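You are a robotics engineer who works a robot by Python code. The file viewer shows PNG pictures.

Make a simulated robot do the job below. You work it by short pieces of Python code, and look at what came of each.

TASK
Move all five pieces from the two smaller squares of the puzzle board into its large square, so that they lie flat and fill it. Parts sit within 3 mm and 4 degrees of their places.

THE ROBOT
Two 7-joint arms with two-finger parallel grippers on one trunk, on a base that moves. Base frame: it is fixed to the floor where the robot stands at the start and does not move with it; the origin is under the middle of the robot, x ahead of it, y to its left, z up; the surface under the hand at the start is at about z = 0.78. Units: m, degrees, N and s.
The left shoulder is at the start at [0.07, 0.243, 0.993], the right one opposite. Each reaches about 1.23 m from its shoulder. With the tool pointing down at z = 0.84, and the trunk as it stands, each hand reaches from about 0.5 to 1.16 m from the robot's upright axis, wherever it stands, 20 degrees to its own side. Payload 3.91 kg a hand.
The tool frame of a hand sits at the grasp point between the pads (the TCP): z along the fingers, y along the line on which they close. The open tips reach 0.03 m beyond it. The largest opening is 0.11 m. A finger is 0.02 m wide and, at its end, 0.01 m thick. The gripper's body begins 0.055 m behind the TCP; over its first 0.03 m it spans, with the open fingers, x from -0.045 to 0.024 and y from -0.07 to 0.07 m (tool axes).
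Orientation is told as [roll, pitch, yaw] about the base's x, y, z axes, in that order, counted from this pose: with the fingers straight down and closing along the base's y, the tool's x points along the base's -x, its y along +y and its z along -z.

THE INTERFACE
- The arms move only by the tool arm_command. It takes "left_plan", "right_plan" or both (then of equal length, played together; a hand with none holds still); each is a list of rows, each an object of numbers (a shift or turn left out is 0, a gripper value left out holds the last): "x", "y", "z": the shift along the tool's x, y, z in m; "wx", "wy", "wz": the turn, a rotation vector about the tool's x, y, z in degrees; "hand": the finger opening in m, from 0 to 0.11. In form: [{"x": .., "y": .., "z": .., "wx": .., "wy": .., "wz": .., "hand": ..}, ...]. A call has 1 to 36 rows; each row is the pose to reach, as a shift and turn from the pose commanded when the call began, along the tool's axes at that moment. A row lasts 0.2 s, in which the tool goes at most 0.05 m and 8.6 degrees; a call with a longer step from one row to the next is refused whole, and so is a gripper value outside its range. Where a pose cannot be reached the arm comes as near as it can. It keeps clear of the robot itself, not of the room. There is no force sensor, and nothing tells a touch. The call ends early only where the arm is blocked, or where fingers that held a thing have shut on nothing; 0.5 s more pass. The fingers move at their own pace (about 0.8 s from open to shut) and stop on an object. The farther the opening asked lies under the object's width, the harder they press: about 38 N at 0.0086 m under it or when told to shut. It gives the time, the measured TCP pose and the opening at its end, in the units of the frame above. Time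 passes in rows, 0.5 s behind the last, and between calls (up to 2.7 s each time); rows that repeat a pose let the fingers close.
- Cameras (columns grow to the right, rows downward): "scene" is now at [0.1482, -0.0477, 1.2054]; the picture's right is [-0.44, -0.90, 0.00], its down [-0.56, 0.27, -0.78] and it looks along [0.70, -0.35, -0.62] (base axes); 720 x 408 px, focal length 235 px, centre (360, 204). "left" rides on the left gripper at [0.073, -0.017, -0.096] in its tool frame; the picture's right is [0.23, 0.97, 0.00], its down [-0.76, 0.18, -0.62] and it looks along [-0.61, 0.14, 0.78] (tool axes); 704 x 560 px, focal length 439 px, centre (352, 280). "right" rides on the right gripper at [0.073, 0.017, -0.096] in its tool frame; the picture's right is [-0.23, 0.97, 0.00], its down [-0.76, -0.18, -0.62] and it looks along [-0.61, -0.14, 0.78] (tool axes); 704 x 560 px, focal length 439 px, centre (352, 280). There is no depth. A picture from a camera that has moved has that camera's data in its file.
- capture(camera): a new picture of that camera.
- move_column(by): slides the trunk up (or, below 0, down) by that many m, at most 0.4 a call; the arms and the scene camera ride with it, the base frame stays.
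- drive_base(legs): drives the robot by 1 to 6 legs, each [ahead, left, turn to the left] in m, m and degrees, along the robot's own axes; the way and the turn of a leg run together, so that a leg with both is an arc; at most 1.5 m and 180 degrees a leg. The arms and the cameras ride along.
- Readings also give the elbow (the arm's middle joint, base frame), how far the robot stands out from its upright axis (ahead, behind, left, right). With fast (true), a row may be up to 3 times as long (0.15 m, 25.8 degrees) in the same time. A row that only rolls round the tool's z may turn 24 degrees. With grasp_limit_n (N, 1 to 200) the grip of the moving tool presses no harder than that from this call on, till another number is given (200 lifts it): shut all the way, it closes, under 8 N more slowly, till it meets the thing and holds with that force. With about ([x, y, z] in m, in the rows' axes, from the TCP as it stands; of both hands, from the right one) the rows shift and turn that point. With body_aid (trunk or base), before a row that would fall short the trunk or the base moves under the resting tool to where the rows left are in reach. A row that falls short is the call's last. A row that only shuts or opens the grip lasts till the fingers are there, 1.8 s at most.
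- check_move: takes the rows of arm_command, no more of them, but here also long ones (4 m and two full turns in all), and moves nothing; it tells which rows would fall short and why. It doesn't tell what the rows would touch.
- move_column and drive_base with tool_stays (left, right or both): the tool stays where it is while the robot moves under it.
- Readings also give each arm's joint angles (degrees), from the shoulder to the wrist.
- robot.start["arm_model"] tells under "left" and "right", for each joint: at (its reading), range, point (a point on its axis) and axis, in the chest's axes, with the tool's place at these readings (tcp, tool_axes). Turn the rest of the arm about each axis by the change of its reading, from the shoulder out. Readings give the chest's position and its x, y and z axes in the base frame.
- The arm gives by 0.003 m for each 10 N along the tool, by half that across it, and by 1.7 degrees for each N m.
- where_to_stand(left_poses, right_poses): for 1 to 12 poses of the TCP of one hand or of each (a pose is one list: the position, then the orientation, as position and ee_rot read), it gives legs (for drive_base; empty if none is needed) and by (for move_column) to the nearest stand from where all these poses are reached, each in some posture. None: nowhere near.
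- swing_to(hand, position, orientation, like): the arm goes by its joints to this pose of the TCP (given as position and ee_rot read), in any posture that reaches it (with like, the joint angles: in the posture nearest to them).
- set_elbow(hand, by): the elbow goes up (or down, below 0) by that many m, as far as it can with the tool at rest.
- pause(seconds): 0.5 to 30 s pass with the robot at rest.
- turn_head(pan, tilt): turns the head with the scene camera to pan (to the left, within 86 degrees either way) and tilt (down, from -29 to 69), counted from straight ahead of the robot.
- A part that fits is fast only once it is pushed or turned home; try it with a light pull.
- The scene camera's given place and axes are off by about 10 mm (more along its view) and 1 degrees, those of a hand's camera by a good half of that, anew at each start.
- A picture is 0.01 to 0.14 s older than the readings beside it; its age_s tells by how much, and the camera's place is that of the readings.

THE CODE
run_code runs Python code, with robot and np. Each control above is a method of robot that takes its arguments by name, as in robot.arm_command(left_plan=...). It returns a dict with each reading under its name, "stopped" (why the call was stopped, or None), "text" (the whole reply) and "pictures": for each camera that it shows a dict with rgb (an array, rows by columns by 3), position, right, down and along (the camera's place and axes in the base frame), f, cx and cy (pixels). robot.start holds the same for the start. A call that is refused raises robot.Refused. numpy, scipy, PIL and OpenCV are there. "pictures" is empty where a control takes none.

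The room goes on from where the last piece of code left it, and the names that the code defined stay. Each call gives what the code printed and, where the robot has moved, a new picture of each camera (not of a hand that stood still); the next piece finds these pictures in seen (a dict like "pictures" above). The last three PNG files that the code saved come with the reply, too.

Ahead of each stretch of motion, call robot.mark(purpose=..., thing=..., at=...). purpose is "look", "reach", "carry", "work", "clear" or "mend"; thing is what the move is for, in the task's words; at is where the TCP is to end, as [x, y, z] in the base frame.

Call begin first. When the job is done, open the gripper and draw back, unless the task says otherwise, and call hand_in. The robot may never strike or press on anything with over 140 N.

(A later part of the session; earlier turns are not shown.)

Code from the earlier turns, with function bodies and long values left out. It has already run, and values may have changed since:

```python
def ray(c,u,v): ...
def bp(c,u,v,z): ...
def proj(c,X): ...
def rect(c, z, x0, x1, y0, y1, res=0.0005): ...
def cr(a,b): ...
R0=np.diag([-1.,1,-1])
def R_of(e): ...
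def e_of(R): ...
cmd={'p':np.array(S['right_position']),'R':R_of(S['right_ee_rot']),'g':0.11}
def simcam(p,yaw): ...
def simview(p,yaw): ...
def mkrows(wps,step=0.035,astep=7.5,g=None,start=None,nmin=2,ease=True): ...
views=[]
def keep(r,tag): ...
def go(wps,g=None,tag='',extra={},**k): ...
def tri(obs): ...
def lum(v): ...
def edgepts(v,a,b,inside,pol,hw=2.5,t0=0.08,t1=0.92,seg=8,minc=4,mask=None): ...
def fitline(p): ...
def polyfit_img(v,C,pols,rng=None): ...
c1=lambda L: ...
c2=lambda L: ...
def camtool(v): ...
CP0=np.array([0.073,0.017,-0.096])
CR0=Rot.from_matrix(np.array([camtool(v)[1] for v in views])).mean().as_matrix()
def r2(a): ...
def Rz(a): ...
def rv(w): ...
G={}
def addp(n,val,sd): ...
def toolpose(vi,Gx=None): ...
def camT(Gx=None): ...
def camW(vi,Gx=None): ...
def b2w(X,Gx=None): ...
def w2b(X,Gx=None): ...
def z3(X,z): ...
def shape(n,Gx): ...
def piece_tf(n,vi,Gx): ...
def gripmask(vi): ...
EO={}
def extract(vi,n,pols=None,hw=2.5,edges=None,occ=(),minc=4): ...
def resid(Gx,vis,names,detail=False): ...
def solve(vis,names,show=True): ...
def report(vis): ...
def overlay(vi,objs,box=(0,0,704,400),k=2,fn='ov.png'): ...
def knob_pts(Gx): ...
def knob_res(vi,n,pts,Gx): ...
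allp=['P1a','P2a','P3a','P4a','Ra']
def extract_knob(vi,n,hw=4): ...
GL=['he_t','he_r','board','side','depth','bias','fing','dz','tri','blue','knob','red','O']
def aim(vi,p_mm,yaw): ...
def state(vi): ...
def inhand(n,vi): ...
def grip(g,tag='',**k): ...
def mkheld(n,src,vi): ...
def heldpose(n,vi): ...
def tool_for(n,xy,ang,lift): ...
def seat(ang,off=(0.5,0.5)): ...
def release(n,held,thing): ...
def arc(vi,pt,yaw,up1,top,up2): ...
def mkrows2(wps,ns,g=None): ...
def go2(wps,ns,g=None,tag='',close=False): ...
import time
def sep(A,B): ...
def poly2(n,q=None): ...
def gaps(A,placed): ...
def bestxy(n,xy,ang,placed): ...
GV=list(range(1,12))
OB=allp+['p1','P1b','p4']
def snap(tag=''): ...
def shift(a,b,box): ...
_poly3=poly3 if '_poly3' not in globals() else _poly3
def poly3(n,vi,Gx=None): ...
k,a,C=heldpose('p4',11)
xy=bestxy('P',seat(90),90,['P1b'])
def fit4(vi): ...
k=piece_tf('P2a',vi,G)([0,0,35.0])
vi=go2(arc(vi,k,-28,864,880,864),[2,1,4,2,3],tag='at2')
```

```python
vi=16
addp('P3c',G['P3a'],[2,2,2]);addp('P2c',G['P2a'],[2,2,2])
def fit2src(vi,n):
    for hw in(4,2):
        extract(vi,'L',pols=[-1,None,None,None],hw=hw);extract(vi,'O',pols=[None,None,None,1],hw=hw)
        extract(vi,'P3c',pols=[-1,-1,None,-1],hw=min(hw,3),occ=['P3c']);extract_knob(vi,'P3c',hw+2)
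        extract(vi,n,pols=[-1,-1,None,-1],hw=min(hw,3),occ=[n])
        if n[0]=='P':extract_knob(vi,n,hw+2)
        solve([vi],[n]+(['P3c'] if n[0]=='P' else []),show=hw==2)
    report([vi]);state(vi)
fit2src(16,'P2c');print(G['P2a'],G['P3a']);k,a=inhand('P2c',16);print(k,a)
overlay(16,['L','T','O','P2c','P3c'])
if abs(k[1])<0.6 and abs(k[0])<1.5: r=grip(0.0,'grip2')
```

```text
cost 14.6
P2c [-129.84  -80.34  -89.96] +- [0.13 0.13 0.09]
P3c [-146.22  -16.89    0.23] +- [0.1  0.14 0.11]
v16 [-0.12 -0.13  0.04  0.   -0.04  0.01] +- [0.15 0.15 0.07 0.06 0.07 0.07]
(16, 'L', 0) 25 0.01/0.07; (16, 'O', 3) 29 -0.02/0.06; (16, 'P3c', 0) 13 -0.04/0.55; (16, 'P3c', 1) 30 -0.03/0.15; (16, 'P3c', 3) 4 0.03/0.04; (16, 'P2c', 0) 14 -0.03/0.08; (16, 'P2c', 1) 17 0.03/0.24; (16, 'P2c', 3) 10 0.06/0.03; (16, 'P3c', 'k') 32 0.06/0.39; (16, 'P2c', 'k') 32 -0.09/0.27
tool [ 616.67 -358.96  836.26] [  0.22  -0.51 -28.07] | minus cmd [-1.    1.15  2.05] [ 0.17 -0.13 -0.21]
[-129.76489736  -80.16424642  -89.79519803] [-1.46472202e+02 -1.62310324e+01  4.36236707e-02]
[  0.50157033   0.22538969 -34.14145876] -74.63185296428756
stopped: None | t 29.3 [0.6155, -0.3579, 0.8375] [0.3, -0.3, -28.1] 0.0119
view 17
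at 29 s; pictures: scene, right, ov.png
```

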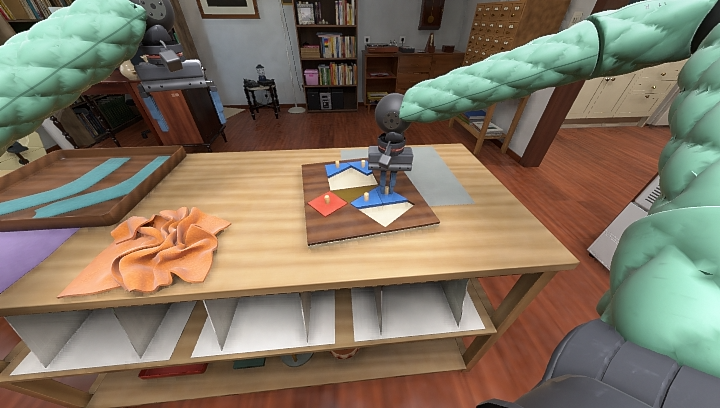

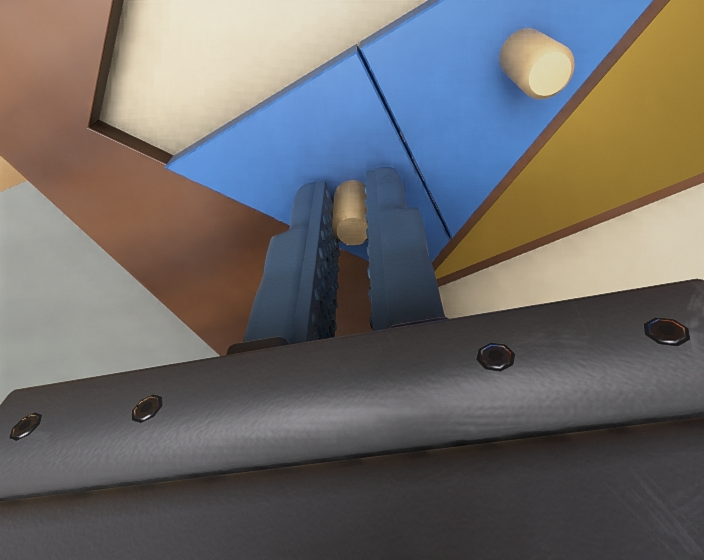

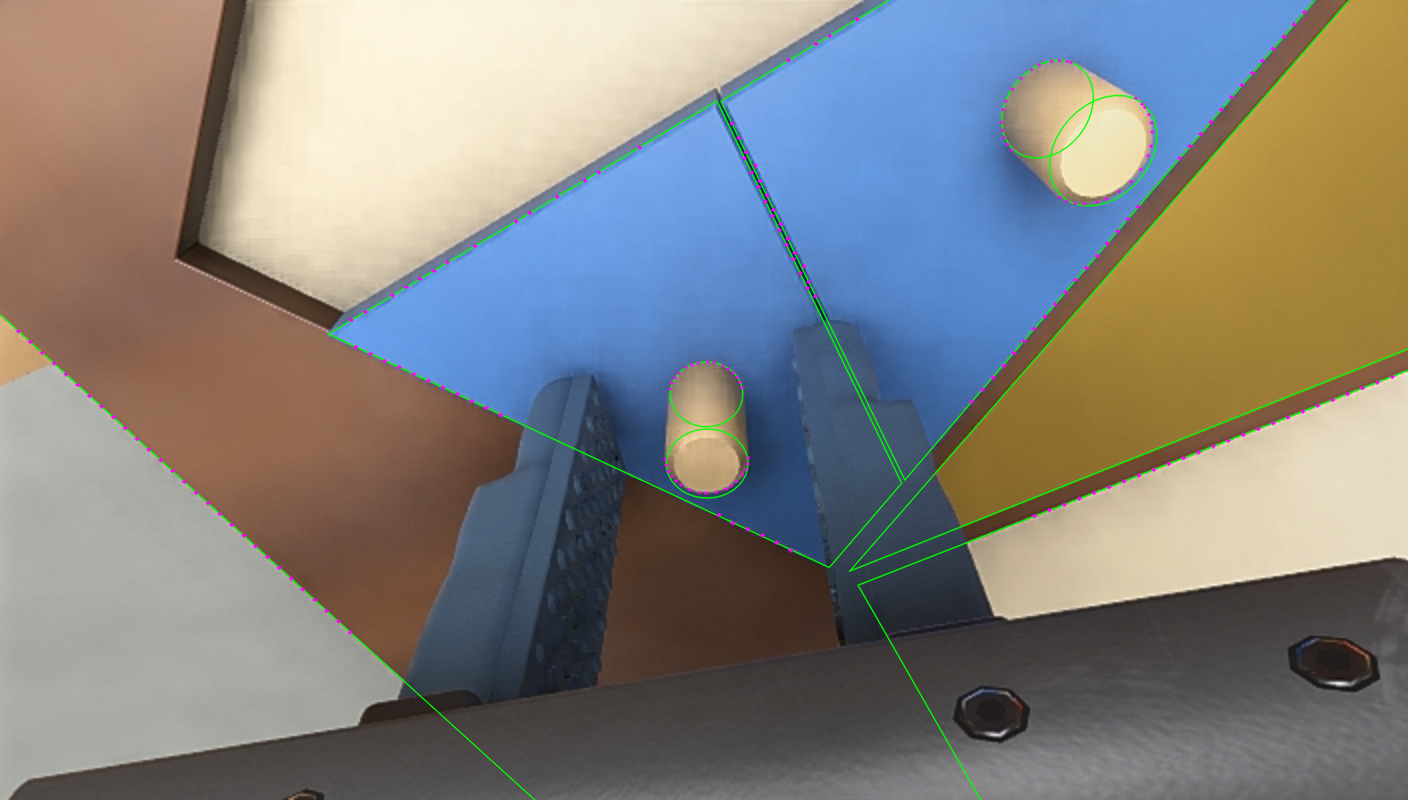

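```python
def mkheld(n,src,vi):
    k,a=inhand(src,vi);p,R=toolpose(vi);up=(R@R0).T@[0,0,1]
    addp(n,[k[0],k[1],a,k[2],-np.degrees(up[1]),np.degrees(up[0])],[2,2,3,0.4,0.25,0.25])
def tool_for(n,xy,ang,lift):
    q=G[n];Rh=Rz(G['board'][3]+ang)@(rv([q[4],q[5],0])@Rz(q[2])).T
    k=b2w([xy[0],xy[1],G['dz'][0]+lift]);return k-Rh@[q[0],q[1],q[3]],e_of(Rh@R0)
def arc(vi,pt,e,up1,top,up2):
    p,R=toolpose(vi);e0=e_of(R);e=np.array([0,0,e],float) if np.isscalar(e) else np.array(e);pt=np.array(pt,float);d=pt-p;d[2]=0;u=d/np.linalg.norm(d);m=min(22,np.linalg.norm(d)/3)
    return [aim(vi,np.r_[p[:2],up1],e0),aim(vi,np.r_[(p+u*m)[:2],top],e0+(e-e0)*0.15),aim(vi,np.r_[(pt-u*m)[:2],top],e0+(e-e0)*0.85),aim(vi,np.r_[pt[:2],up2],e),aim(vi,pt,e)]
vi=17;toolpose(vi)
for hw in(5,2):
    extract(vi,'L',pols=[-1,None,None,None],hw=hw);extract(vi,'O',pols=[None,None,None,1],hw=hw);extract_knob(vi,'P3c',hw+2);solve([vi],[],show=False)
mkheld('p2','P2c',vi);fit2src(vi,'p2');print(heldpose('p2',vi))
placed=['P1b','P4b'];xy=seat(-90,(2.5,1.7));print(gaps(poly2('P',np.r_[xy,-90]),placed))
pt,e=tool_for('p2',xy,-90,13);print(pt,e)
robot.mark(purpose='carry',thing='third blue piece to the near-left corner of the large square',at=(tool_for('p2',seat(-90),-90,0)[0]/1000).tolist())
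vi=go2(arc(17,pt,e,876,890,876),[3,1,4,2,3],tag='hov2')
```

```text
cost 42.3
p2 [ 5.600e-01  6.000e-02 -7.440e+01 -3.488e+01 -3.600e-01  3.900e-01] +- [0.06 0.05 0.09 0.22 0.21 0.23]
v17 [ 0.15 -0.42  0.09  0.28 -0.1  -0.03] +- [0.05 0.05 0.06 0.05 0.05 0.05]
(17, 'L', 0) 31 -0.08/0.24; (17, 'O', 3) 34 0.09/0.06; (17, 'P3c', 0) 16 -0.11/0.89; (17, 'P3c', 1) 33 -0.18/0.10; (17, 'P3c', 3) 8 -0.17/0.05; (17, 'p2', 0) 16 0.01/0.05; (17, 'p2', 1) 11 -0.00/0.15; (17, 'p2', 3) 16 -0.01/0.05; (17, 'P3c', 'k') 32 0.32/1.21
tool [ 616.31 -359.03  837.69] [  0.56  -0.24 -28.12] | minus cmd [-1.35  1.08  3.48] [ 0.5   0.14 -0.26]
(array([-130.25624103,  -80.42220032,    3.61267452]), np.float64(-89.77969477610318), array([[-170.06753665,  -57.37414896,    3.76643196],
       [-169.78872972, -129.88437373,    3.47773251],
       [ -84.52075702,  -77.06468072,    3.55464705],
       [ -96.85096569,  -57.16540681,    3.65299925]]))
[ 1.7         2.5         1.40104133 77.56761753]
[ 739.62590033 -254.34589621  849.99915648] [  0.3630802   -0.39087917 -28.34015993]
13 rows; stopped: None | t 32.3 [0.7397, -0.2539, 0.8507] [0.1, -0.5, -28.1] 0.0119 [-48.0, 139.8, 39.8, 109.7, 114.2, -62.8, 78.0]
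view 18
at 32 s; pictures: scene, right
```

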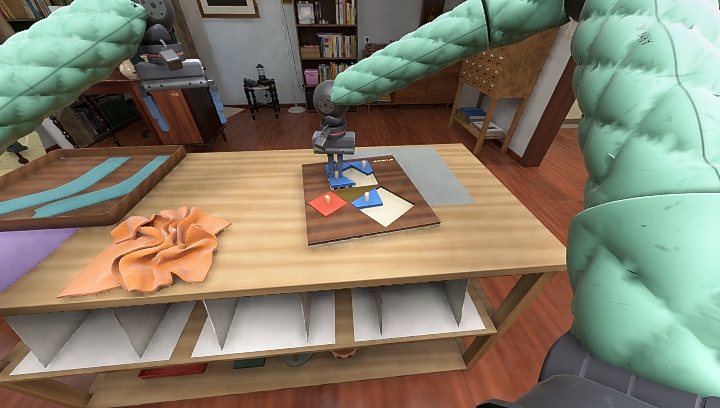

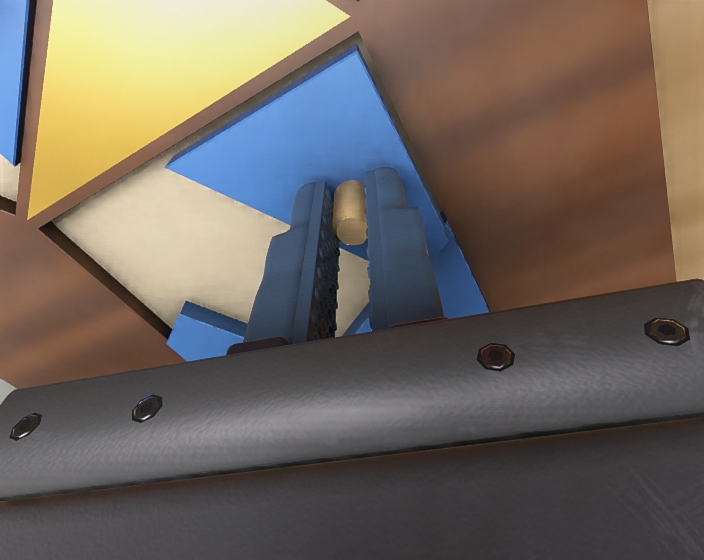

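```python
def fit2(vi,free=()):
    for hw in(4,2):
        extract(vi,'L',pols=[None,None,None,1],hw=hw,occ=['p2','P4b']);extract(vi,'Lf',pols=[None,None,None,-1],hw=hw,occ=['p2','P4b']);extract(vi,'T',hw=hw)
        extract(vi,'P4b',pols=[None,-1,None,None],hw=2.5,occ=['p2']);extract(vi,'P1b',pols=[-1,None,None,None],hw=2.5,occ=['p2'])
        extract(vi,'p2',pols=[-1,1,None,-1],hw=2,occ=['p2'])
        solve([vi],free,show=hw==2)
    report([vi]);state(vi);k,a,C=heldpose('p2',vi);print(k,a,C[:,2],gaps(C[:,:2],placed))
print('held shift',shift(17,18,(335,175,365,240)))
fit2(18)
overlay(18,['L','T','p2','P1b','P4b'])
```

```text
held shift [0.1  0.01]
cost 13.4
v18 [-0.28  0.19 -0.34  0.05 -0.15  0.04] +- [0.08 0.07 0.16 0.06 0.07 0.04]
(18, 'L', 3) 19 -0.11/0.10; (18, 'Lf', 3) 19 0.30/0.10; (18, 'T', 0) 25 0.00/0.05; (18, 'T', 2) 44 0.11/0.05; (18, 'P4b', 1) 3 0.41/0.05; (18, 'P1b', 0) 9 -0.01/0.07; (18, 'p2', 0) 25 -0.09/0.05; (18, 'p2', 1) 11 0.19/0.08; (18, 'p2', 3) 13 -0.09/0.06
tool [ 739.58 -253.65  849.74] [  0.18  -0.63 -28.05] | minus cmd [-1.4   1.78  3.21] [ 0.32 -0.11  0.03]
[-33.10491827  49.26594107  15.66540558] -89.71189997843656 [15.43993483 15.74172618 15.80062603 15.67784247] [ 1.49513375  1.87595445  1.09401898 77.88596264]
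at 32 s; pictures: ov.png
```

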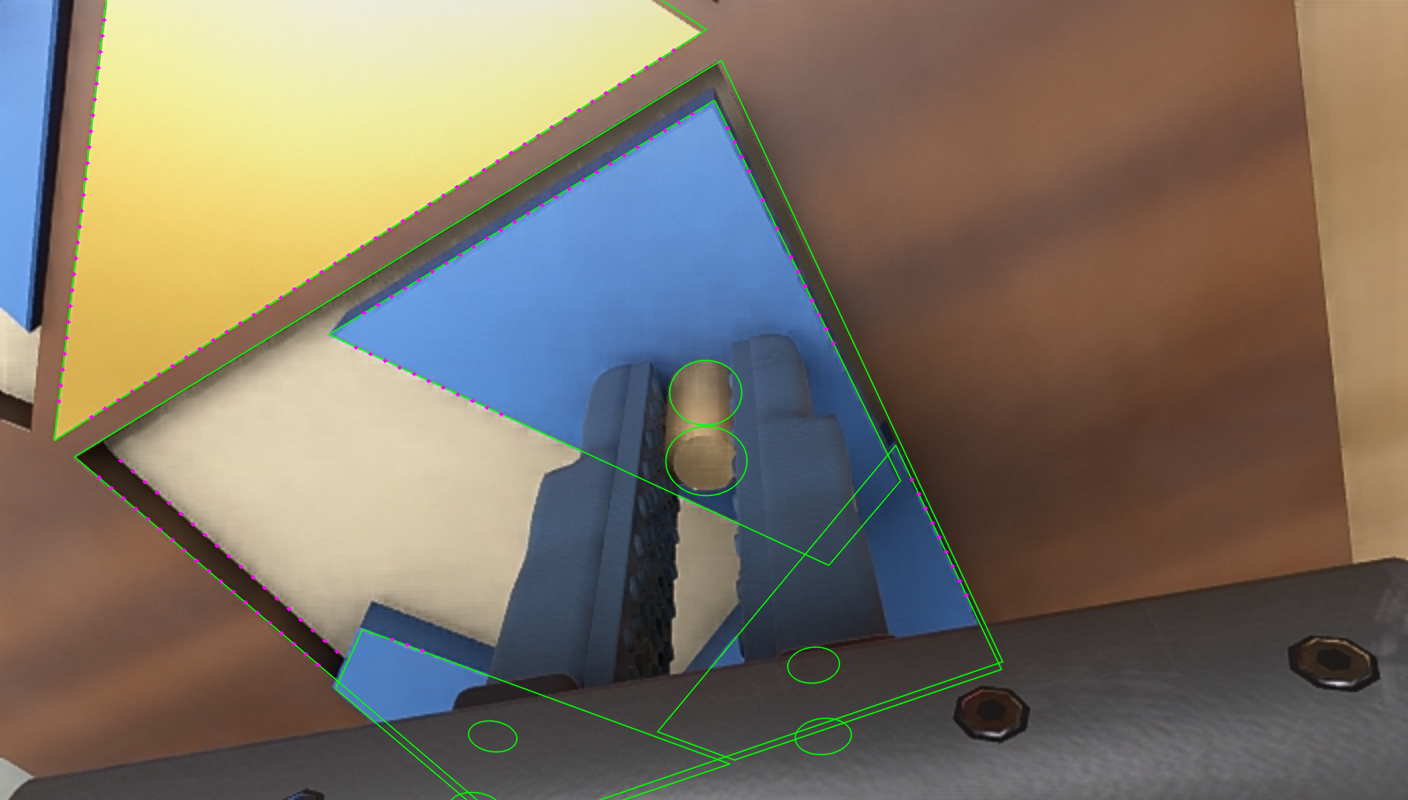

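```python
overlay(18,['L','T','p2'],box=(310,0,410,90),k=10,fn='ov1.png')
vi=go2([aim(18,*tool_for('p2',xy,-90,10.5)),aim(18,*tool_for('p2',seat(-90,(2.0,1.4)),-90,4)),aim(18,*tool_for('p2',seat(-90,(0.5,0.5)),-90,-0.2))],[1,2,2],tag='down2');fit2(vi)
print('held shift',shift(18,vi,(335,175,365,240)))
overlay(vi,['L','T','p2'],box=(310,0,410,90),k=10)
```

```text
5 rows; stopped: None | t 33.4 [0.7393, -0.2534, 0.8373] [0.0, -0.5, -28.1] 0.0119 [-48.8, 140.0, 39.4, 110.0, 113.4, -61.8, 78.5]
view 19
cost 20.5
v19 [-0.8  -0.66 -0.05  0.01 -0.18  0.1 ] +- [0.07 0.06 0.15 0.06 0.06 0.04]
(19, 'L', 3) 19 -0.12/0.08; (19, 'Lf', 3) 19 0.28/0.09; (19, 'T', 0) 27 0.04/0.05; (19, 'T', 2) 46 0.07/0.06; (19, 'P4b', 1) 3 0.53/0.00; (19, 'P1b', 0) 7 -0.00/0.42; (19, 'p2', 0) 25 0.01/0.04; (19, 'p2', 1) 11 0.19/0.09; (19, 'p2', 3) 16 0.01/0.06
tool [ 738.51 -253.89  837.67] [  0.13  -0.66 -28.05] | minus cmd [-1.78  0.02  4.08] [ 0.1  -0.38  0.32]
[-34.08196463  48.76310686   3.59777404] -89.7097698283617 [3.34215464 3.71229843 3.73952929 3.59538941] [ 0.51726137  2.3775108   2.18893296 77.97309146]
held shift [-0.    0.16]
at 33 s; pictures: scene, right, ov1.png, ov.png
```

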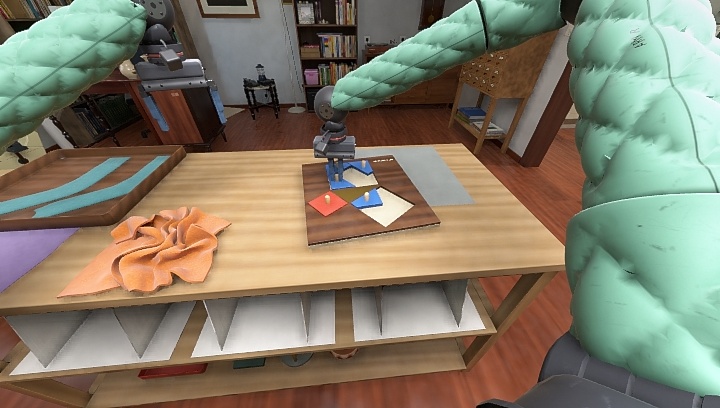

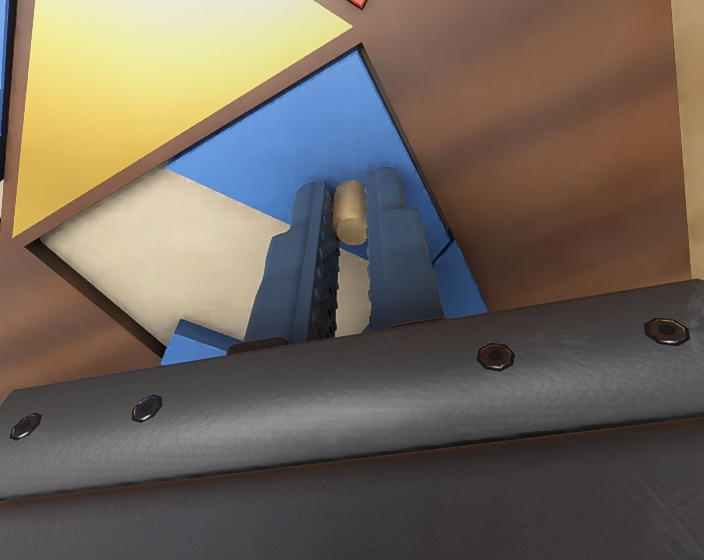

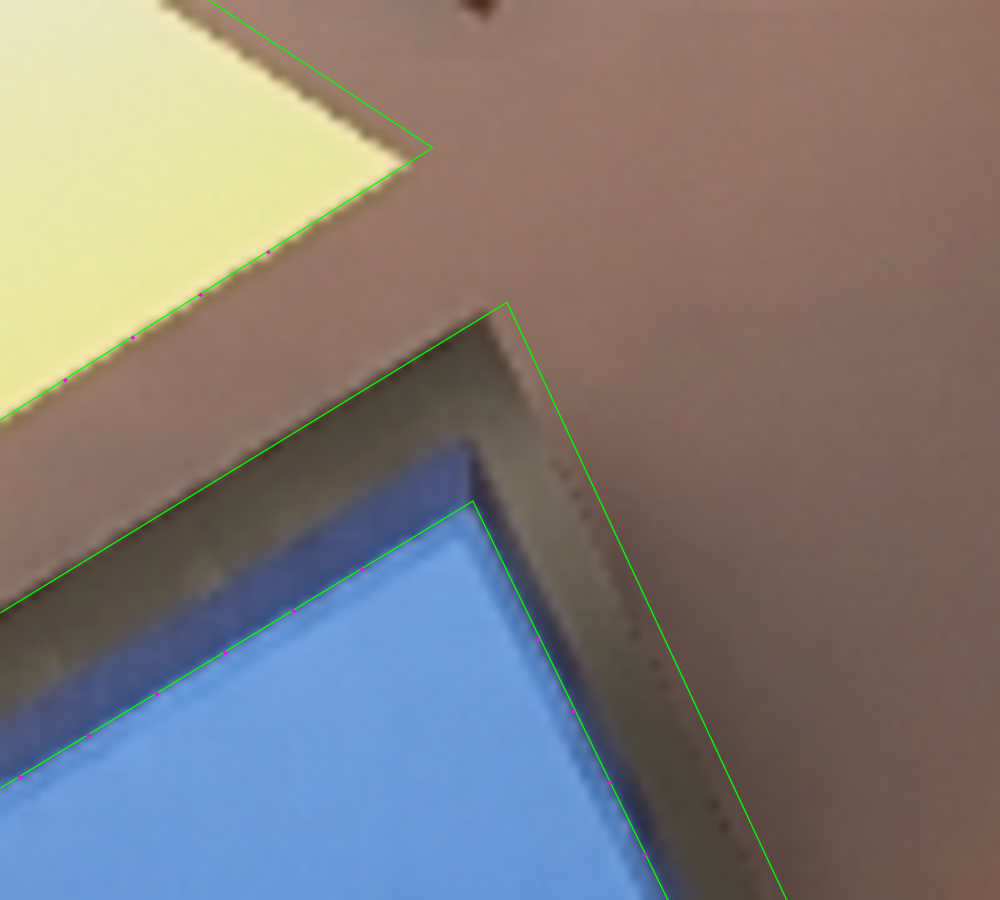

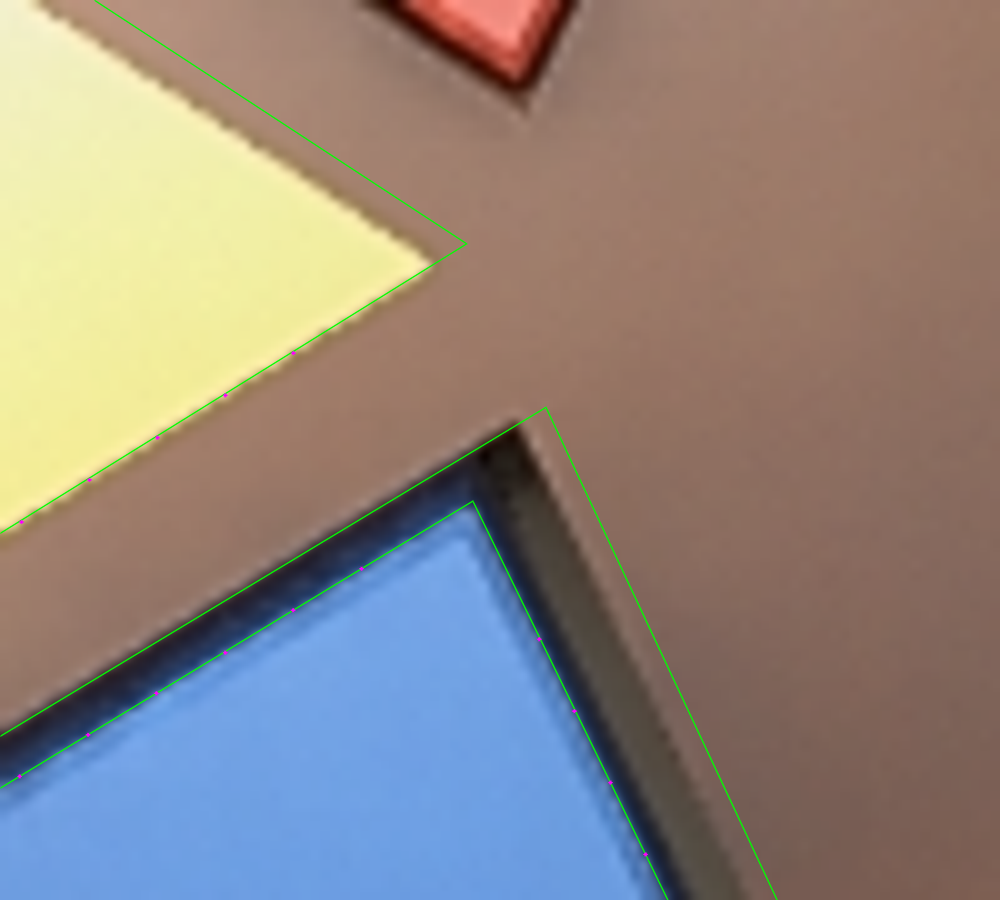

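```python
def addedge(vi,n,i,a,b,pol,hw=2,minc=2,seg=8):
    C=proj(camW(vi),poly3(n,vi));p=edgepts(views[vi],a,b,C.mean(0),pol,hw=hw,minc=minc,t0=0,t1=1,seg=seg);EO[vi,n,i]=(p,pol);return len(p)
print(addedge(19,'L',1,(363.5,46),(396,114),1),addedge(19,'L',0,(358,44),(200,141),1,hw=3),addedge(19,'T',1,(322,6),(351,25),-1,seg=5))
print(addedge(18,'L',1,(360,34),(372,60),1,seg=5),addedge(18,'L',0,(355,33),(250,97),1,hw=3),addedge(18,'T',1,(335,6),(349,15),-1,seg=4))
addp('lens',[0,0,0,0],[5,3,3,0.03])
def camT(Gx=None):
    Gx=Gx or G;A=rv(Gx['he_r'])@CR0;l=Gx['lens']
    return dict(position=CP0*1000+Gx['he_t'],right=A[:,0],down=A[:,1],along=A[:,2],f=438.8+l[0],cx=352+l[1],cy=280+l[2],k1=l[3])
def camW(vi,Gx=None):
    p,R=toolpose(vi,Gx);c=camT(Gx)
    return dict(c,position=p+R@c['position'],right=R@c['right'],down=R@c['down'],along=R@c['along'],rgb=views[vi]['rgb'])
GV=[i for i in range(1,20) if i!=12];OB=allp+['p1','P1b','p4','P4b','P2c','P3c','p2']
t=time.time();solve(GV,GL+OB,show=GL+['v18','v19','P1b','P4b','p2']);print(time.time()-t)
report([18,19])
for vi in(18,19):
    state(vi);k,a,C=heldpose('p2',vi);print(k,a,C[:,2],gaps(C[:,:2],placed))
Gs={k:v.copy() for k,v in G.items()}
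solve(GV,GL+OB+['lens'],show=['lens','he_r','side','v19']);k,a,C=heldpose('p2',19);print(k,a,C[:,2],gaps(C[:,:2],placed))
```

```text
9 23 6
2 15 4
cost 316.8
he_t [-3.19  0.06 -6.6 ] +- [0.2  0.14 0.3 ]
he_r [0.3  0.11 0.16] +- [0.03 0.03 0.06]
board [ 761.65 -309.49  799.6   -12.77] +- [0.19 0.15 0.3  0.06]
side [148.59] +- [0.16]
depth [7.58] +- [0.04]
bias [0.] +- [0.02]
fing [29.91  9.67  0.79] +- [0.38 0.08 0.13]
dz [2.39] +- [0.11]
tri [ -78.97  -74.32 -145.51   33.26  -78.86   74.05] +- [0.11 0.15 0.18 0.1  0.1  0.09]
blue [-23.2  -39.81  49.54  -3.19  45.84 -23.19  33.54] +- [0.05 0.05 0.08 0.05 0.07 0.05 0.07]
knob [22.09  6.29] +- [0.08 0.02]
red [77.44] +- [0.12]
O [-269.87   99.8  -176.39  150.  ] +- [ 0.29  0.12  0.21 30.  ]
P1b [ 50.57  34.08 179.88] +- [0.12 0.07 0.07]
P4b [ 34.64 -50.77  89.87] +- [0.14 0.09 0.08]
p2 [ 6.300e-01  6.000e-02 -7.447e+01 -3.489e+01 -4.000e-01  4.500e-01] +- [0.18 0.09 0.08 0.27 0.21 0.21]
v18 [ 0.04  0.39 -0.14  0.05  0.02 -0.05] +- [0.16 0.17 0.2  0.07 0.07 0.04]
v19 [-0.55 -0.35  0.13 -0.04 -0.02 -0.02] +- [0.16 0.16 0.19 0.06 0.07 0.04]
18.794485807418823
(18, 'L', 3) 19 -0.18/0.05; (18, 'Lf', 3) 19 0.17/0.06; (18, 'T', 0) 25 0.01/0.03; (18, 'T', 2) 44 0.10/0.08; (18, 'P4b', 1) 3 -0.05/0.05; (18, 'P1b', 0) 9 0.01/0.07; (18, 'p2', 0) 25 -0.06/0.04; (18, 'p2', 1) 11 0.06/0.07; (18, 'p2', 3) 13 -0.08/0.04; (19, 'L', 3) 19 -0.20/0.06; (19, 'Lf', 3) 19 0.17/0.07; (19, 'T', 0) 27 0.00/0.10; (19, 'T', 2) 46 -0.12/0.11; (19, 'P4b', 1) 3 0.02/0.01; (19, 'P1b', 0) 7 0.21/0.44; (19, 'p2', 0) 25 0.02/0.04; (19, 'p2', 1) 11 0.05/0.07; (19, 'p2', 3) 16 0.04/0.04; (19, 'L', 1) 9 0.01/0.07; (19, 'L', 0) 23 -0.02/0.05; (19, 'T', 1) 6 -0.09/0.04; (18, 'L', 1) 2 0.01/0.02; (18, 'L', 0) 15 0.08/0.06; (18, 'T', 1) 4 -0.05/0.03
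tool [ 739.89 -253.45  849.93] [  0.1   -0.48 -28.15] | minus cmd [-1.08  1.97  3.41] [ 0.24  0.05 -0.07]
[-32.68426689  49.71261206  15.44632813] -89.84891746035323 [15.36377692 15.73792366 15.3875708  15.29604399] [ 1.73314689  1.29917018  0.69800021 78.04530903]
tool [ 738.76 -253.58  837.85] [ 2.000e-02 -5.400e-01 -2.816e+01] | minus cmd [-1.53  0.33  4.26] [-0.02 -0.25  0.21]
[-33.74138826  49.28509398   3.36198101] -89.8647413884606 [3.22025969 3.70904247 3.32422577 3.19419093] [ 0.68239281  1.73607358  1.82850391 78.24833173]
cost 310.9
he_r [0.21 0.19 0.1 ] +- [0.04 0.08 0.06]
side [148.64] +- [0.18]
lens [ 0.02  0.97 -0.91  0.  ] +- [0.69 0.31 0.66 0.03]
v19 [-0.56 -0.34  0.29 -0.02  0.   -0.04] +- [0.16 0.16 0.2  0.06 0.07 0.04]
[-33.78285292  49.29463198   3.50882648] -89.86626609644198 [3.34927409 3.85365963 3.48508168 3.34685694] [ 0.66094311  1.75981905  1.79228951 78.28761126]
at 33 s; pictures: none, as the robot has not moved
```

```python
G.update(Gs)
d=Rz(G['board'][3])@[0,1.1,-0.3]/1000
vi=go2([(cmd['p']+d,e_of(cmd['R']))],[1],tag='nudge2')
def fit2(vi,n='p2',free=()):
    for hw in(6,3,2):
        extract(vi,'L',pols=[None,None,None,1],hw=hw,occ=[n,'P4b']);extract(vi,'Lf',pols=[None,None,None,-1],hw=hw,occ=[n,'P4b']);extract(vi,'T',hw=hw)
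        C=proj(camW(vi),poly3('T',vi));u=(C[1]-C[2])/np.linalg.norm(C[1]-C[2]);addedge(vi,'T',1,C[2]+4*u,C[2]+50*u,-1,hw=hw,seg=5)
        extract(vi,n,pols=[-1,1,None,-1],hw=min(hw,3),occ=[n])
        if n[0]=='P':extract_knob(vi,n,hw+2)
        solve([vi],free,show=hw==2)
    report([vi]);state(vi)
    if n[0]=='p':k,a,C=heldpose('p2',vi);print(k,a,C[:,2],gaps(C[:,:2],placed))
    else: print(gaps(poly2(n),placed))
fit2(vi)
```

```text
1 rows; stopped: None | t 34.1 [0.739, -0.2513, 0.8375] [0.1, -0.4, -28.1] 0.0119 [-48.8, 140.1, 39.4, 110.0, 113.5, -61.7, 78.6]
view 20
cost 6.3
v20 [-0.33 -0.7  -0.01 -0.06 -0.05  0.02] +- [0.07 0.04 0.17 0.06 0.07 0.04]
(20, 'L', 3) 19 -0.20/0.03; (20, 'Lf', 3) 19 0.20/0.05; (20, 'T', 0) 28 0.00/0.07; (20, 'T', 1) 9 -0.01/0.06; (20, 'T', 2) 45 0.00/0.05; (20, 'p2', 0) 25 0.10/0.05; (20, 'p2', 1) 11 0.00/0.10; (20, 'p2', 3) 16 -0.00/0.05
tool [ 738.5  -252.05  837.64] [  0.08  -0.5  -28.12] | minus cmd [-2.04  0.79  4.36] [ 0.04 -0.22  0.25]
[-34.34407844  50.76395768   3.1589128 ] -89.82145857730586 [3.05888877 3.45951318 3.1093887  3.00779187] [6.22626397e-02 2.31795833e-01 1.55375612e+00 7.97960585e+01]
at 34 s; pictures: scene
```

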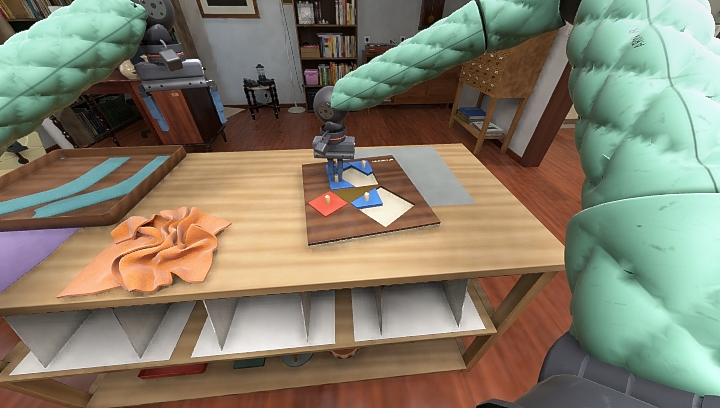

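```python
release('P2b','p2','third blue piece');vi=len(views)-1;toolpose(vi);fit2(vi,'P2b',['P2b'])
placed=['P1b','P4b','P2b']
offs=np.array([toolpose(i)[0]-views[i]['cp']*1000 for i in(4,6,9,10,11,16,17,18)]);OFF=offs.mean(0);print(OFF,offs.std(0))
def arc0(vi,pt,e,up1,top,up2):
    w=arc(vi,pt,e,up1,top,up2);e=np.array([0,0,e],float) if np.isscalar(e) else np.array(e)
    d=(np.array(pt)-OFF)/1000-w[-1][0];de=e-w[-1][1]
    return [(p+d*s,q+de*s) for (p,q),s in zip(w,[0,0.2,0.9,1,1])]
k=piece_tf('P3c',vi,G)([0,0,35.3]);print(k)
robot.mark(purpose='reach',thing='fourth blue piece, in the middle square',at=(k/1000).tolist())
vi=go2(arc0(vi,k,-28,864,880,864),[2,1,3,2,3],tag='at3')
```

```text
stopped: None | t 34.8 [0.7385, -0.2527, 0.8378] [0.0, -0.4, -28.4] 0.0317
view 21
cost 22.3
P2b [-34.1   50.63 -89.89] +- [0.05 0.05 0.07]
v21 [-0.29  0.5  -0.97  0.06 -0.06  0.04] +- [0.06 0.04 0.11 0.04 0.06 0.04]
(21, 'L', 3) 19 -0.19/0.06; (21, 'Lf', 3) 19 0.20/0.06; (21, 'T', 0) 28 -0.00/0.09; (21, 'T', 1) 9 -0.03/0.07; (21, 'T', 2) 45 -0.01/0.04; (21, 'P2b', 0) 25 0.09/0.17; (21, 'P2b', 1) 17 -0.01/0.12; (21, 'P2b', 3) 12 -0.15/0.57; (21, 'P2b', 'k') 32 0.05/0.68
tool [ 739.04 -251.76  836.6 ] [  0.13  -0.38 -28.39] | minus cmd [-1.5   1.08  3.32] [ 0.09 -0.1  -0.02]
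[ 0.33906757  0.40463443  1.43628217 79.59414851]
[-1.41785898  1.37963672  3.0531587 ] [0.60427396 0.35328414 0.49824661]
[ 615.75816281 -293.22117671  837.29754924]
11 rows; stopped: None | t 37.3 [0.6162, -0.2922, 0.837] [0.2, 0.2, -27.9] 0.0317 [-40.2, 129.5, 34.2, 126.0, 107.5, -62.9, 84.2]
view 22
at 37 s; pictures: scene, right
```

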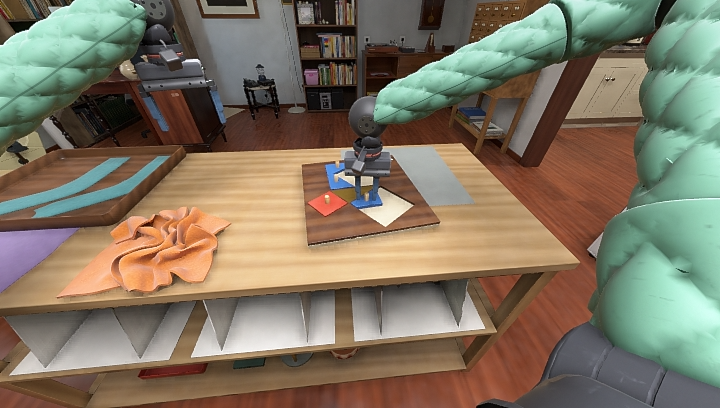

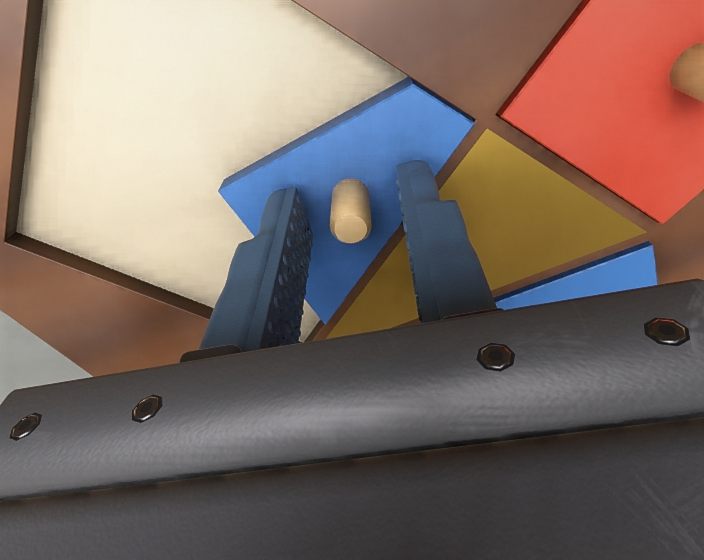

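```python
addp('P3d',G['P3c'],[2,2,2])
def fit3src(vi,n,free=True):
    for hw in(5,3,2):
        extract(vi,'T',hw=hw,minc=3);extract(vi,'O',pols=[None,None,None,1],hw=hw);extract(vi,'Ra',pols=[-1]*4,hw=hw,occ=['Ra'])
        if n:
            extract(vi,n,pols=[1,-1,-1,-1],hw=min(hw,3),occ=[n])
            if n[0]=='P':extract_knob(vi,n,hw+2)
        solve([vi],[n] if n else [],show=hw==2 and bool(n))
    if n:report([vi]);state(vi)
fit3src(22,'P3d');k,a=inhand('P3d',22);print(k,a)
overlay(22,['L','T','O','P3d','Ra','P2b'])
if abs(k[1])<0.7 and abs(k[0])<1.5: r=grip(0.0,'grip3')
```

```text
cost 21.1
P3d [-146.44  -15.85    0.33] +- [0.05 0.05 0.07]
v22 [-0.33 -0.14 -0.1  -0.12 -0.21  0.04] +- [0.06 0.06 0.07 0.04 0.05 0.03]
(22, 'T', 0) 15 0.01/0.11; (22, 'T', 1) 21 -0.20/0.15; (22, 'T', 2) 15 -0.30/0.05; (22, 'O', 3) 11 -0.01/0.05; (22, 'Ra', 0) 22 -0.10/0.06; (22, 'Ra', 1) 4 0.15/0.05; (22, 'Ra', 3) 15 -0.11/0.06; (22, 'P3d', 0) 3 0.10/0.08; (22, 'P3d', 1) 17 0.01/0.22; (22, 'P3d', 2) 8 0.10/0.06; (22, 'P3d', 3) 23 -0.01/0.25; (22, 'P3d', 'k') 32 -0.05/0.44
tool [ 615.56 -292.32  837.24] [  0.2   -0.03 -27.88] | minus cmd [-1.62  2.29  3.  ] [ 0.2  -0.03  0.12]
[ -0.09768006  -0.4533366  -35.24122165] 15.438652912013747
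stopped: None | t 38.8 [0.6172, -0.2918, 0.8393] [0.1, 0.2, -28.0] 0.0118
view 23
at 39 s; pictures: scene, right, ov.png
```

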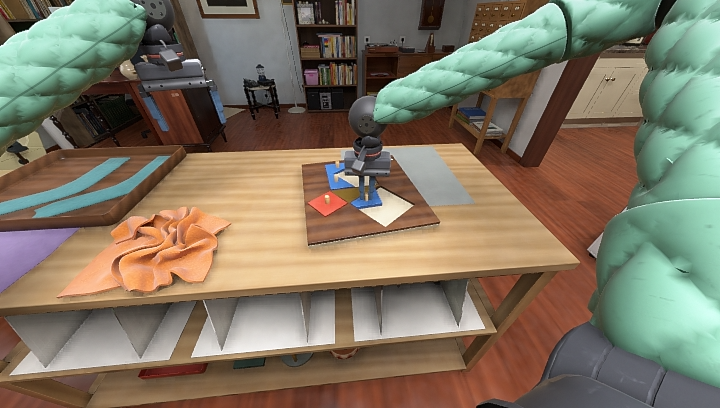

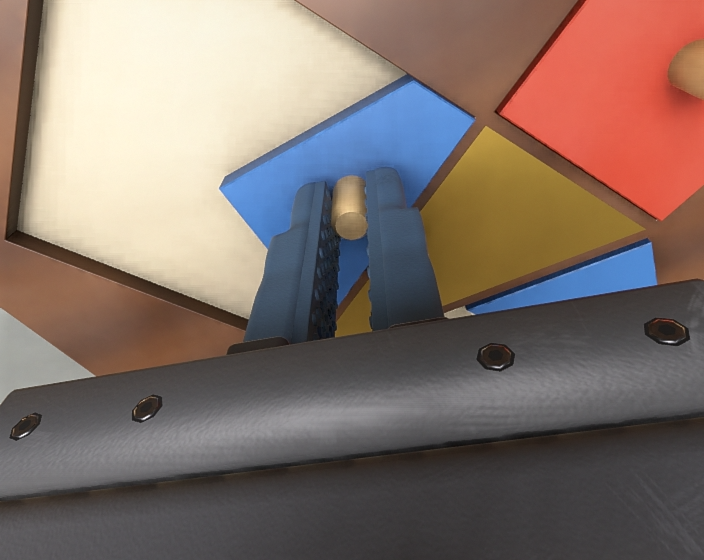

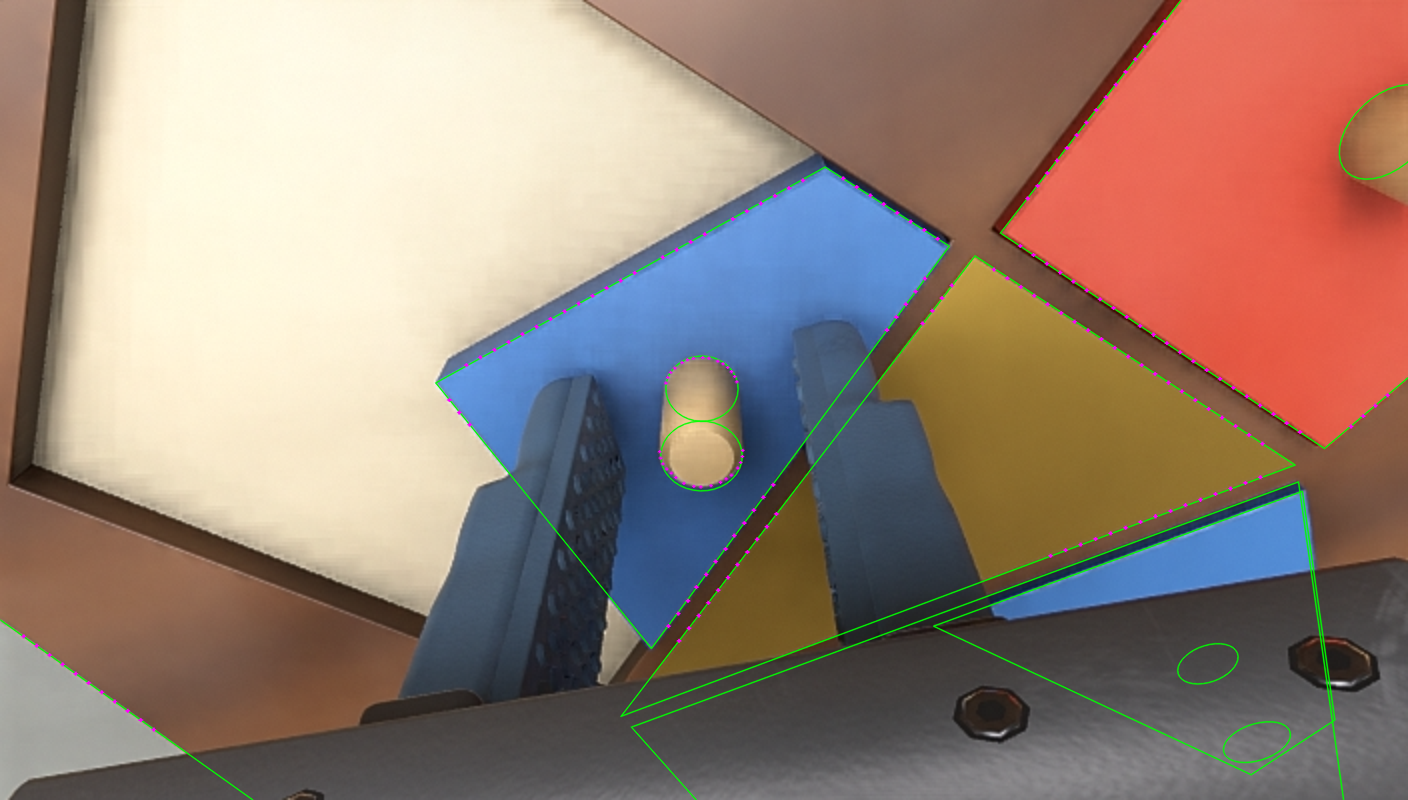

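```python
vi=23;toolpose(vi);fit3src(vi,None);mkheld('p3','P3d',vi);fit3src(vi,'p3');print(heldpose('p3',vi))
xy=bestxy('P',seat(0),0,placed)
pt,e=tool_for('p3',xy,0,14);print(pt,e)
robot.mark(purpose='carry',thing='fourth blue piece to the near-right corner of the large square',at=(tool_for('p3',seat(0),0,0)[0]/1000).tolist())
vi=go2(arc0(23,pt,e,876,890,876),[3,1,2,2,3],tag='hov3')
```

```text
cost 20.7
p3 [-7.900e-01 -2.000e-02  1.545e+01 -3.613e+01 -5.700e-01  1.500e-01] +- [0.05 0.03 0.12 0.11 0.19 0.23]
v23 [-0.96  0.43 -0.6   0.01 -0.23  0.06] +- [0.07 0.06 0.09 0.05 0.06 0.04]
(23, 'T', 0) 8 0.10/0.05; (23, 'T', 1) 21 -0.10/0.19; (23, 'T', 2) 22 -0.26/0.09; (23, 'O', 3) 11 -0.00/0.05; (23, 'Ra', 0) 22 -0.10/0.15; (23, 'Ra', 1) 4 0.15/0.05; (23, 'Ra', 3) 15 -0.10/0.05; (23, 'p3', 0) 5 -0.00/0.05; (23, 'p3', 1) 7 -0.09/0.05; (23, 'p3', 2) 8 0.08/0.04; (23, 'p3', 3) 25 -0.10/0.39
tool [ 616.09 -292.5   838.27] [ 2.100e-01 -1.000e-02 -2.791e+01] | minus cmd [-1.08  2.1   4.02] [ 0.21 -0.01  0.09]
(array([-146.44286321,  -15.29723219,    2.53889807]), np.float64(0.3150535945545412), array([[-169.42684912,  -55.2382312 ,    2.84934634],
       [ -96.68231137,  -54.83822514,    2.55783885],
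       [-149.88363005,   30.52521436,    2.30129013],
       [-169.82086654,   18.11657823,    2.44863244]]))
best [-50.07 -33.46] [ 1.02  1.02 78.4   1.02  1.08]
[ 705.87799587 -331.68231042  852.12315408] [  0.57159182  -0.15128585 -28.22386065]
11 rows; stopped: None | t 41.4 [0.7048, -0.3329, 0.8519] [0.4, 0.0, -28.4] 0.0118 [-43.6, 130.9, 36.0, 113.5, 111.4, -65.3, 74.3]
view 24
at 41 s; pictures: scene, right
```

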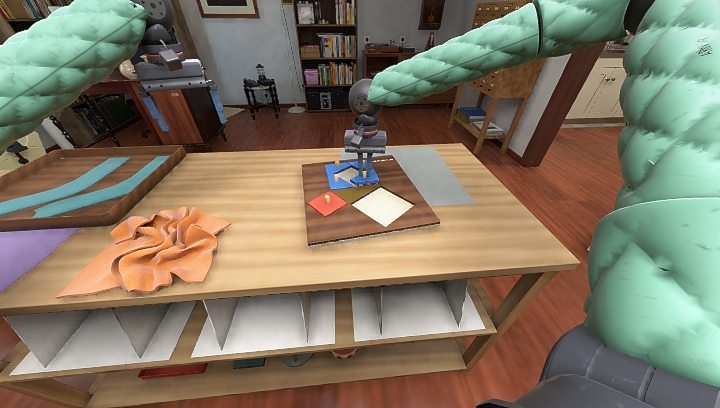

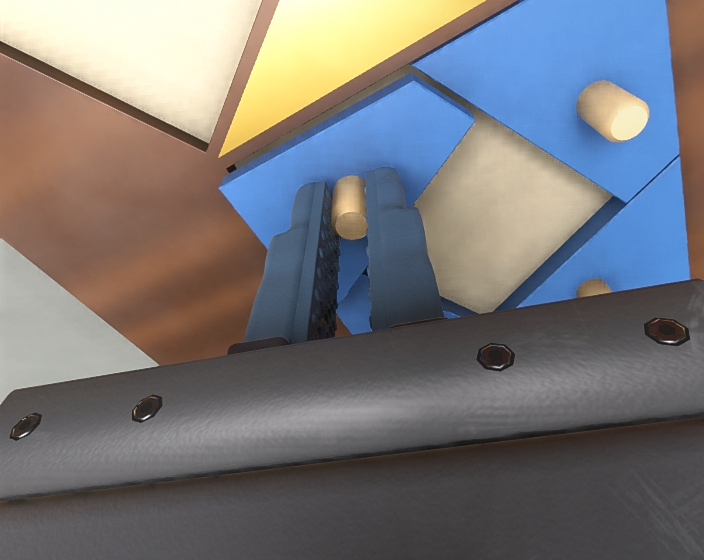

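```python
def fit3(vi,n='p3',free=()):
    for hw in(6,3,2):
        extract(vi,'T',hw=hw);extract(vi,'O',pols=[None,None,None,1],hw=hw)
        extract(vi,'P2b',pols=[-1,-1,-1,None] if hw<5 else [None]*4,hw=hw,occ=[n,'P2b']);extract_knob(vi,'P2b',hw+2)
        extract(vi,'P1b',pols=[None,-1,None,None] if hw<5 else [None]*4,hw=hw,occ=[n,'P2b'])
        extract(vi,n,pols=[-1,None,-1,-1],hw=min(hw,2.5),occ=[n],minc=3)
        if n[0]=='P':extract_knob(vi,n,hw+2)
        solve([vi],free,show=hw==2)
    report([vi]);state(vi)
    if n[0]=='p':k,a,C=heldpose(n,vi);print(k,a,C[:,2],gaps(C[:,:2],placed))
    else: print(gaps(poly2(n),placed))
print('held shift',shift(23,24,(335,175,365,240)))
fit3(24)
solve([23,24,21,22],['p3','P2b'],show=['p3','P2b','v24']);k,a,C=heldpose('p3',24);print(k,a,C[:,2],gaps(C[:,:2],placed))
overlay(24,['L','T','O','p3']+placed)
overlay(24,['L','T','O','p3']+placed,box=(380,40,500,150),k=10,fn='ov1.png')
```

```text
held shift [-0.02 -0.17]
cost 51.7
v24 [ 0.52  0.26  0.22 -0.08 -0.19  0.06] +- [0.05 0.05 0.05 0.04 0.06 0.04]
(24, 'T', 0) 18 0.09/0.02; (24, 'T', 2) 35 0.30/0.04; (24, 'O', 3) 22 0.10/0.12; (24, 'P2b', 0) 12 0.10/0.07; (24, 'P2b', 1) 29 -0.30/0.11; (24, 'P2b', 2) 8 0.39/0.03; (24, 'P1b', 1) 16 0.70/0.08; (24, 'p3', 0) 5 -0.20/0.15; (24, 'p3', 2) 8 -0.20/0.09; (24, 'p3', 3) 25 -0.10/0.41; (24, 'P2b', 'k') 32 -0.15/0.69
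tool [ 705.57 -332.14  851.55] [  0.43  -0.2  -28.39] | minus cmd [-1.73  0.92  2.48] [-0.15 -0.05 -0.16]
[-50.26386927 -34.07038512  15.82114807] -0.16197238318682677 [15.92451598 15.93251402 15.69884549 15.72936511] [ 0.71239133  0.26830769 78.9219926   1.67267279  1.49536108]
cost 110.1
p3 [ -0.75  -0.04  15.27 -36.26  -0.72   0.22] +- [0.05 0.02 0.09 0.1  0.17 0.23]
P2b [-34.08  50.72 -89.9 ] +- [0.04 0.05 0.05]
v24 [ 0.52  0.33  0.29 -0.07 -0.17  0.05] +- [0.06 0.06 0.06 0.04 0.06 0.04]
[-50.24974131 -34.03141788  15.76086318] -0.34779960006886274 [15.99639484 15.85278818 15.54871287 15.64681267] [ 0.59815842  0.14748137 78.75828557  1.76187445  1.53699001]
at 41 s; pictures: ov.png, ov1.png
```

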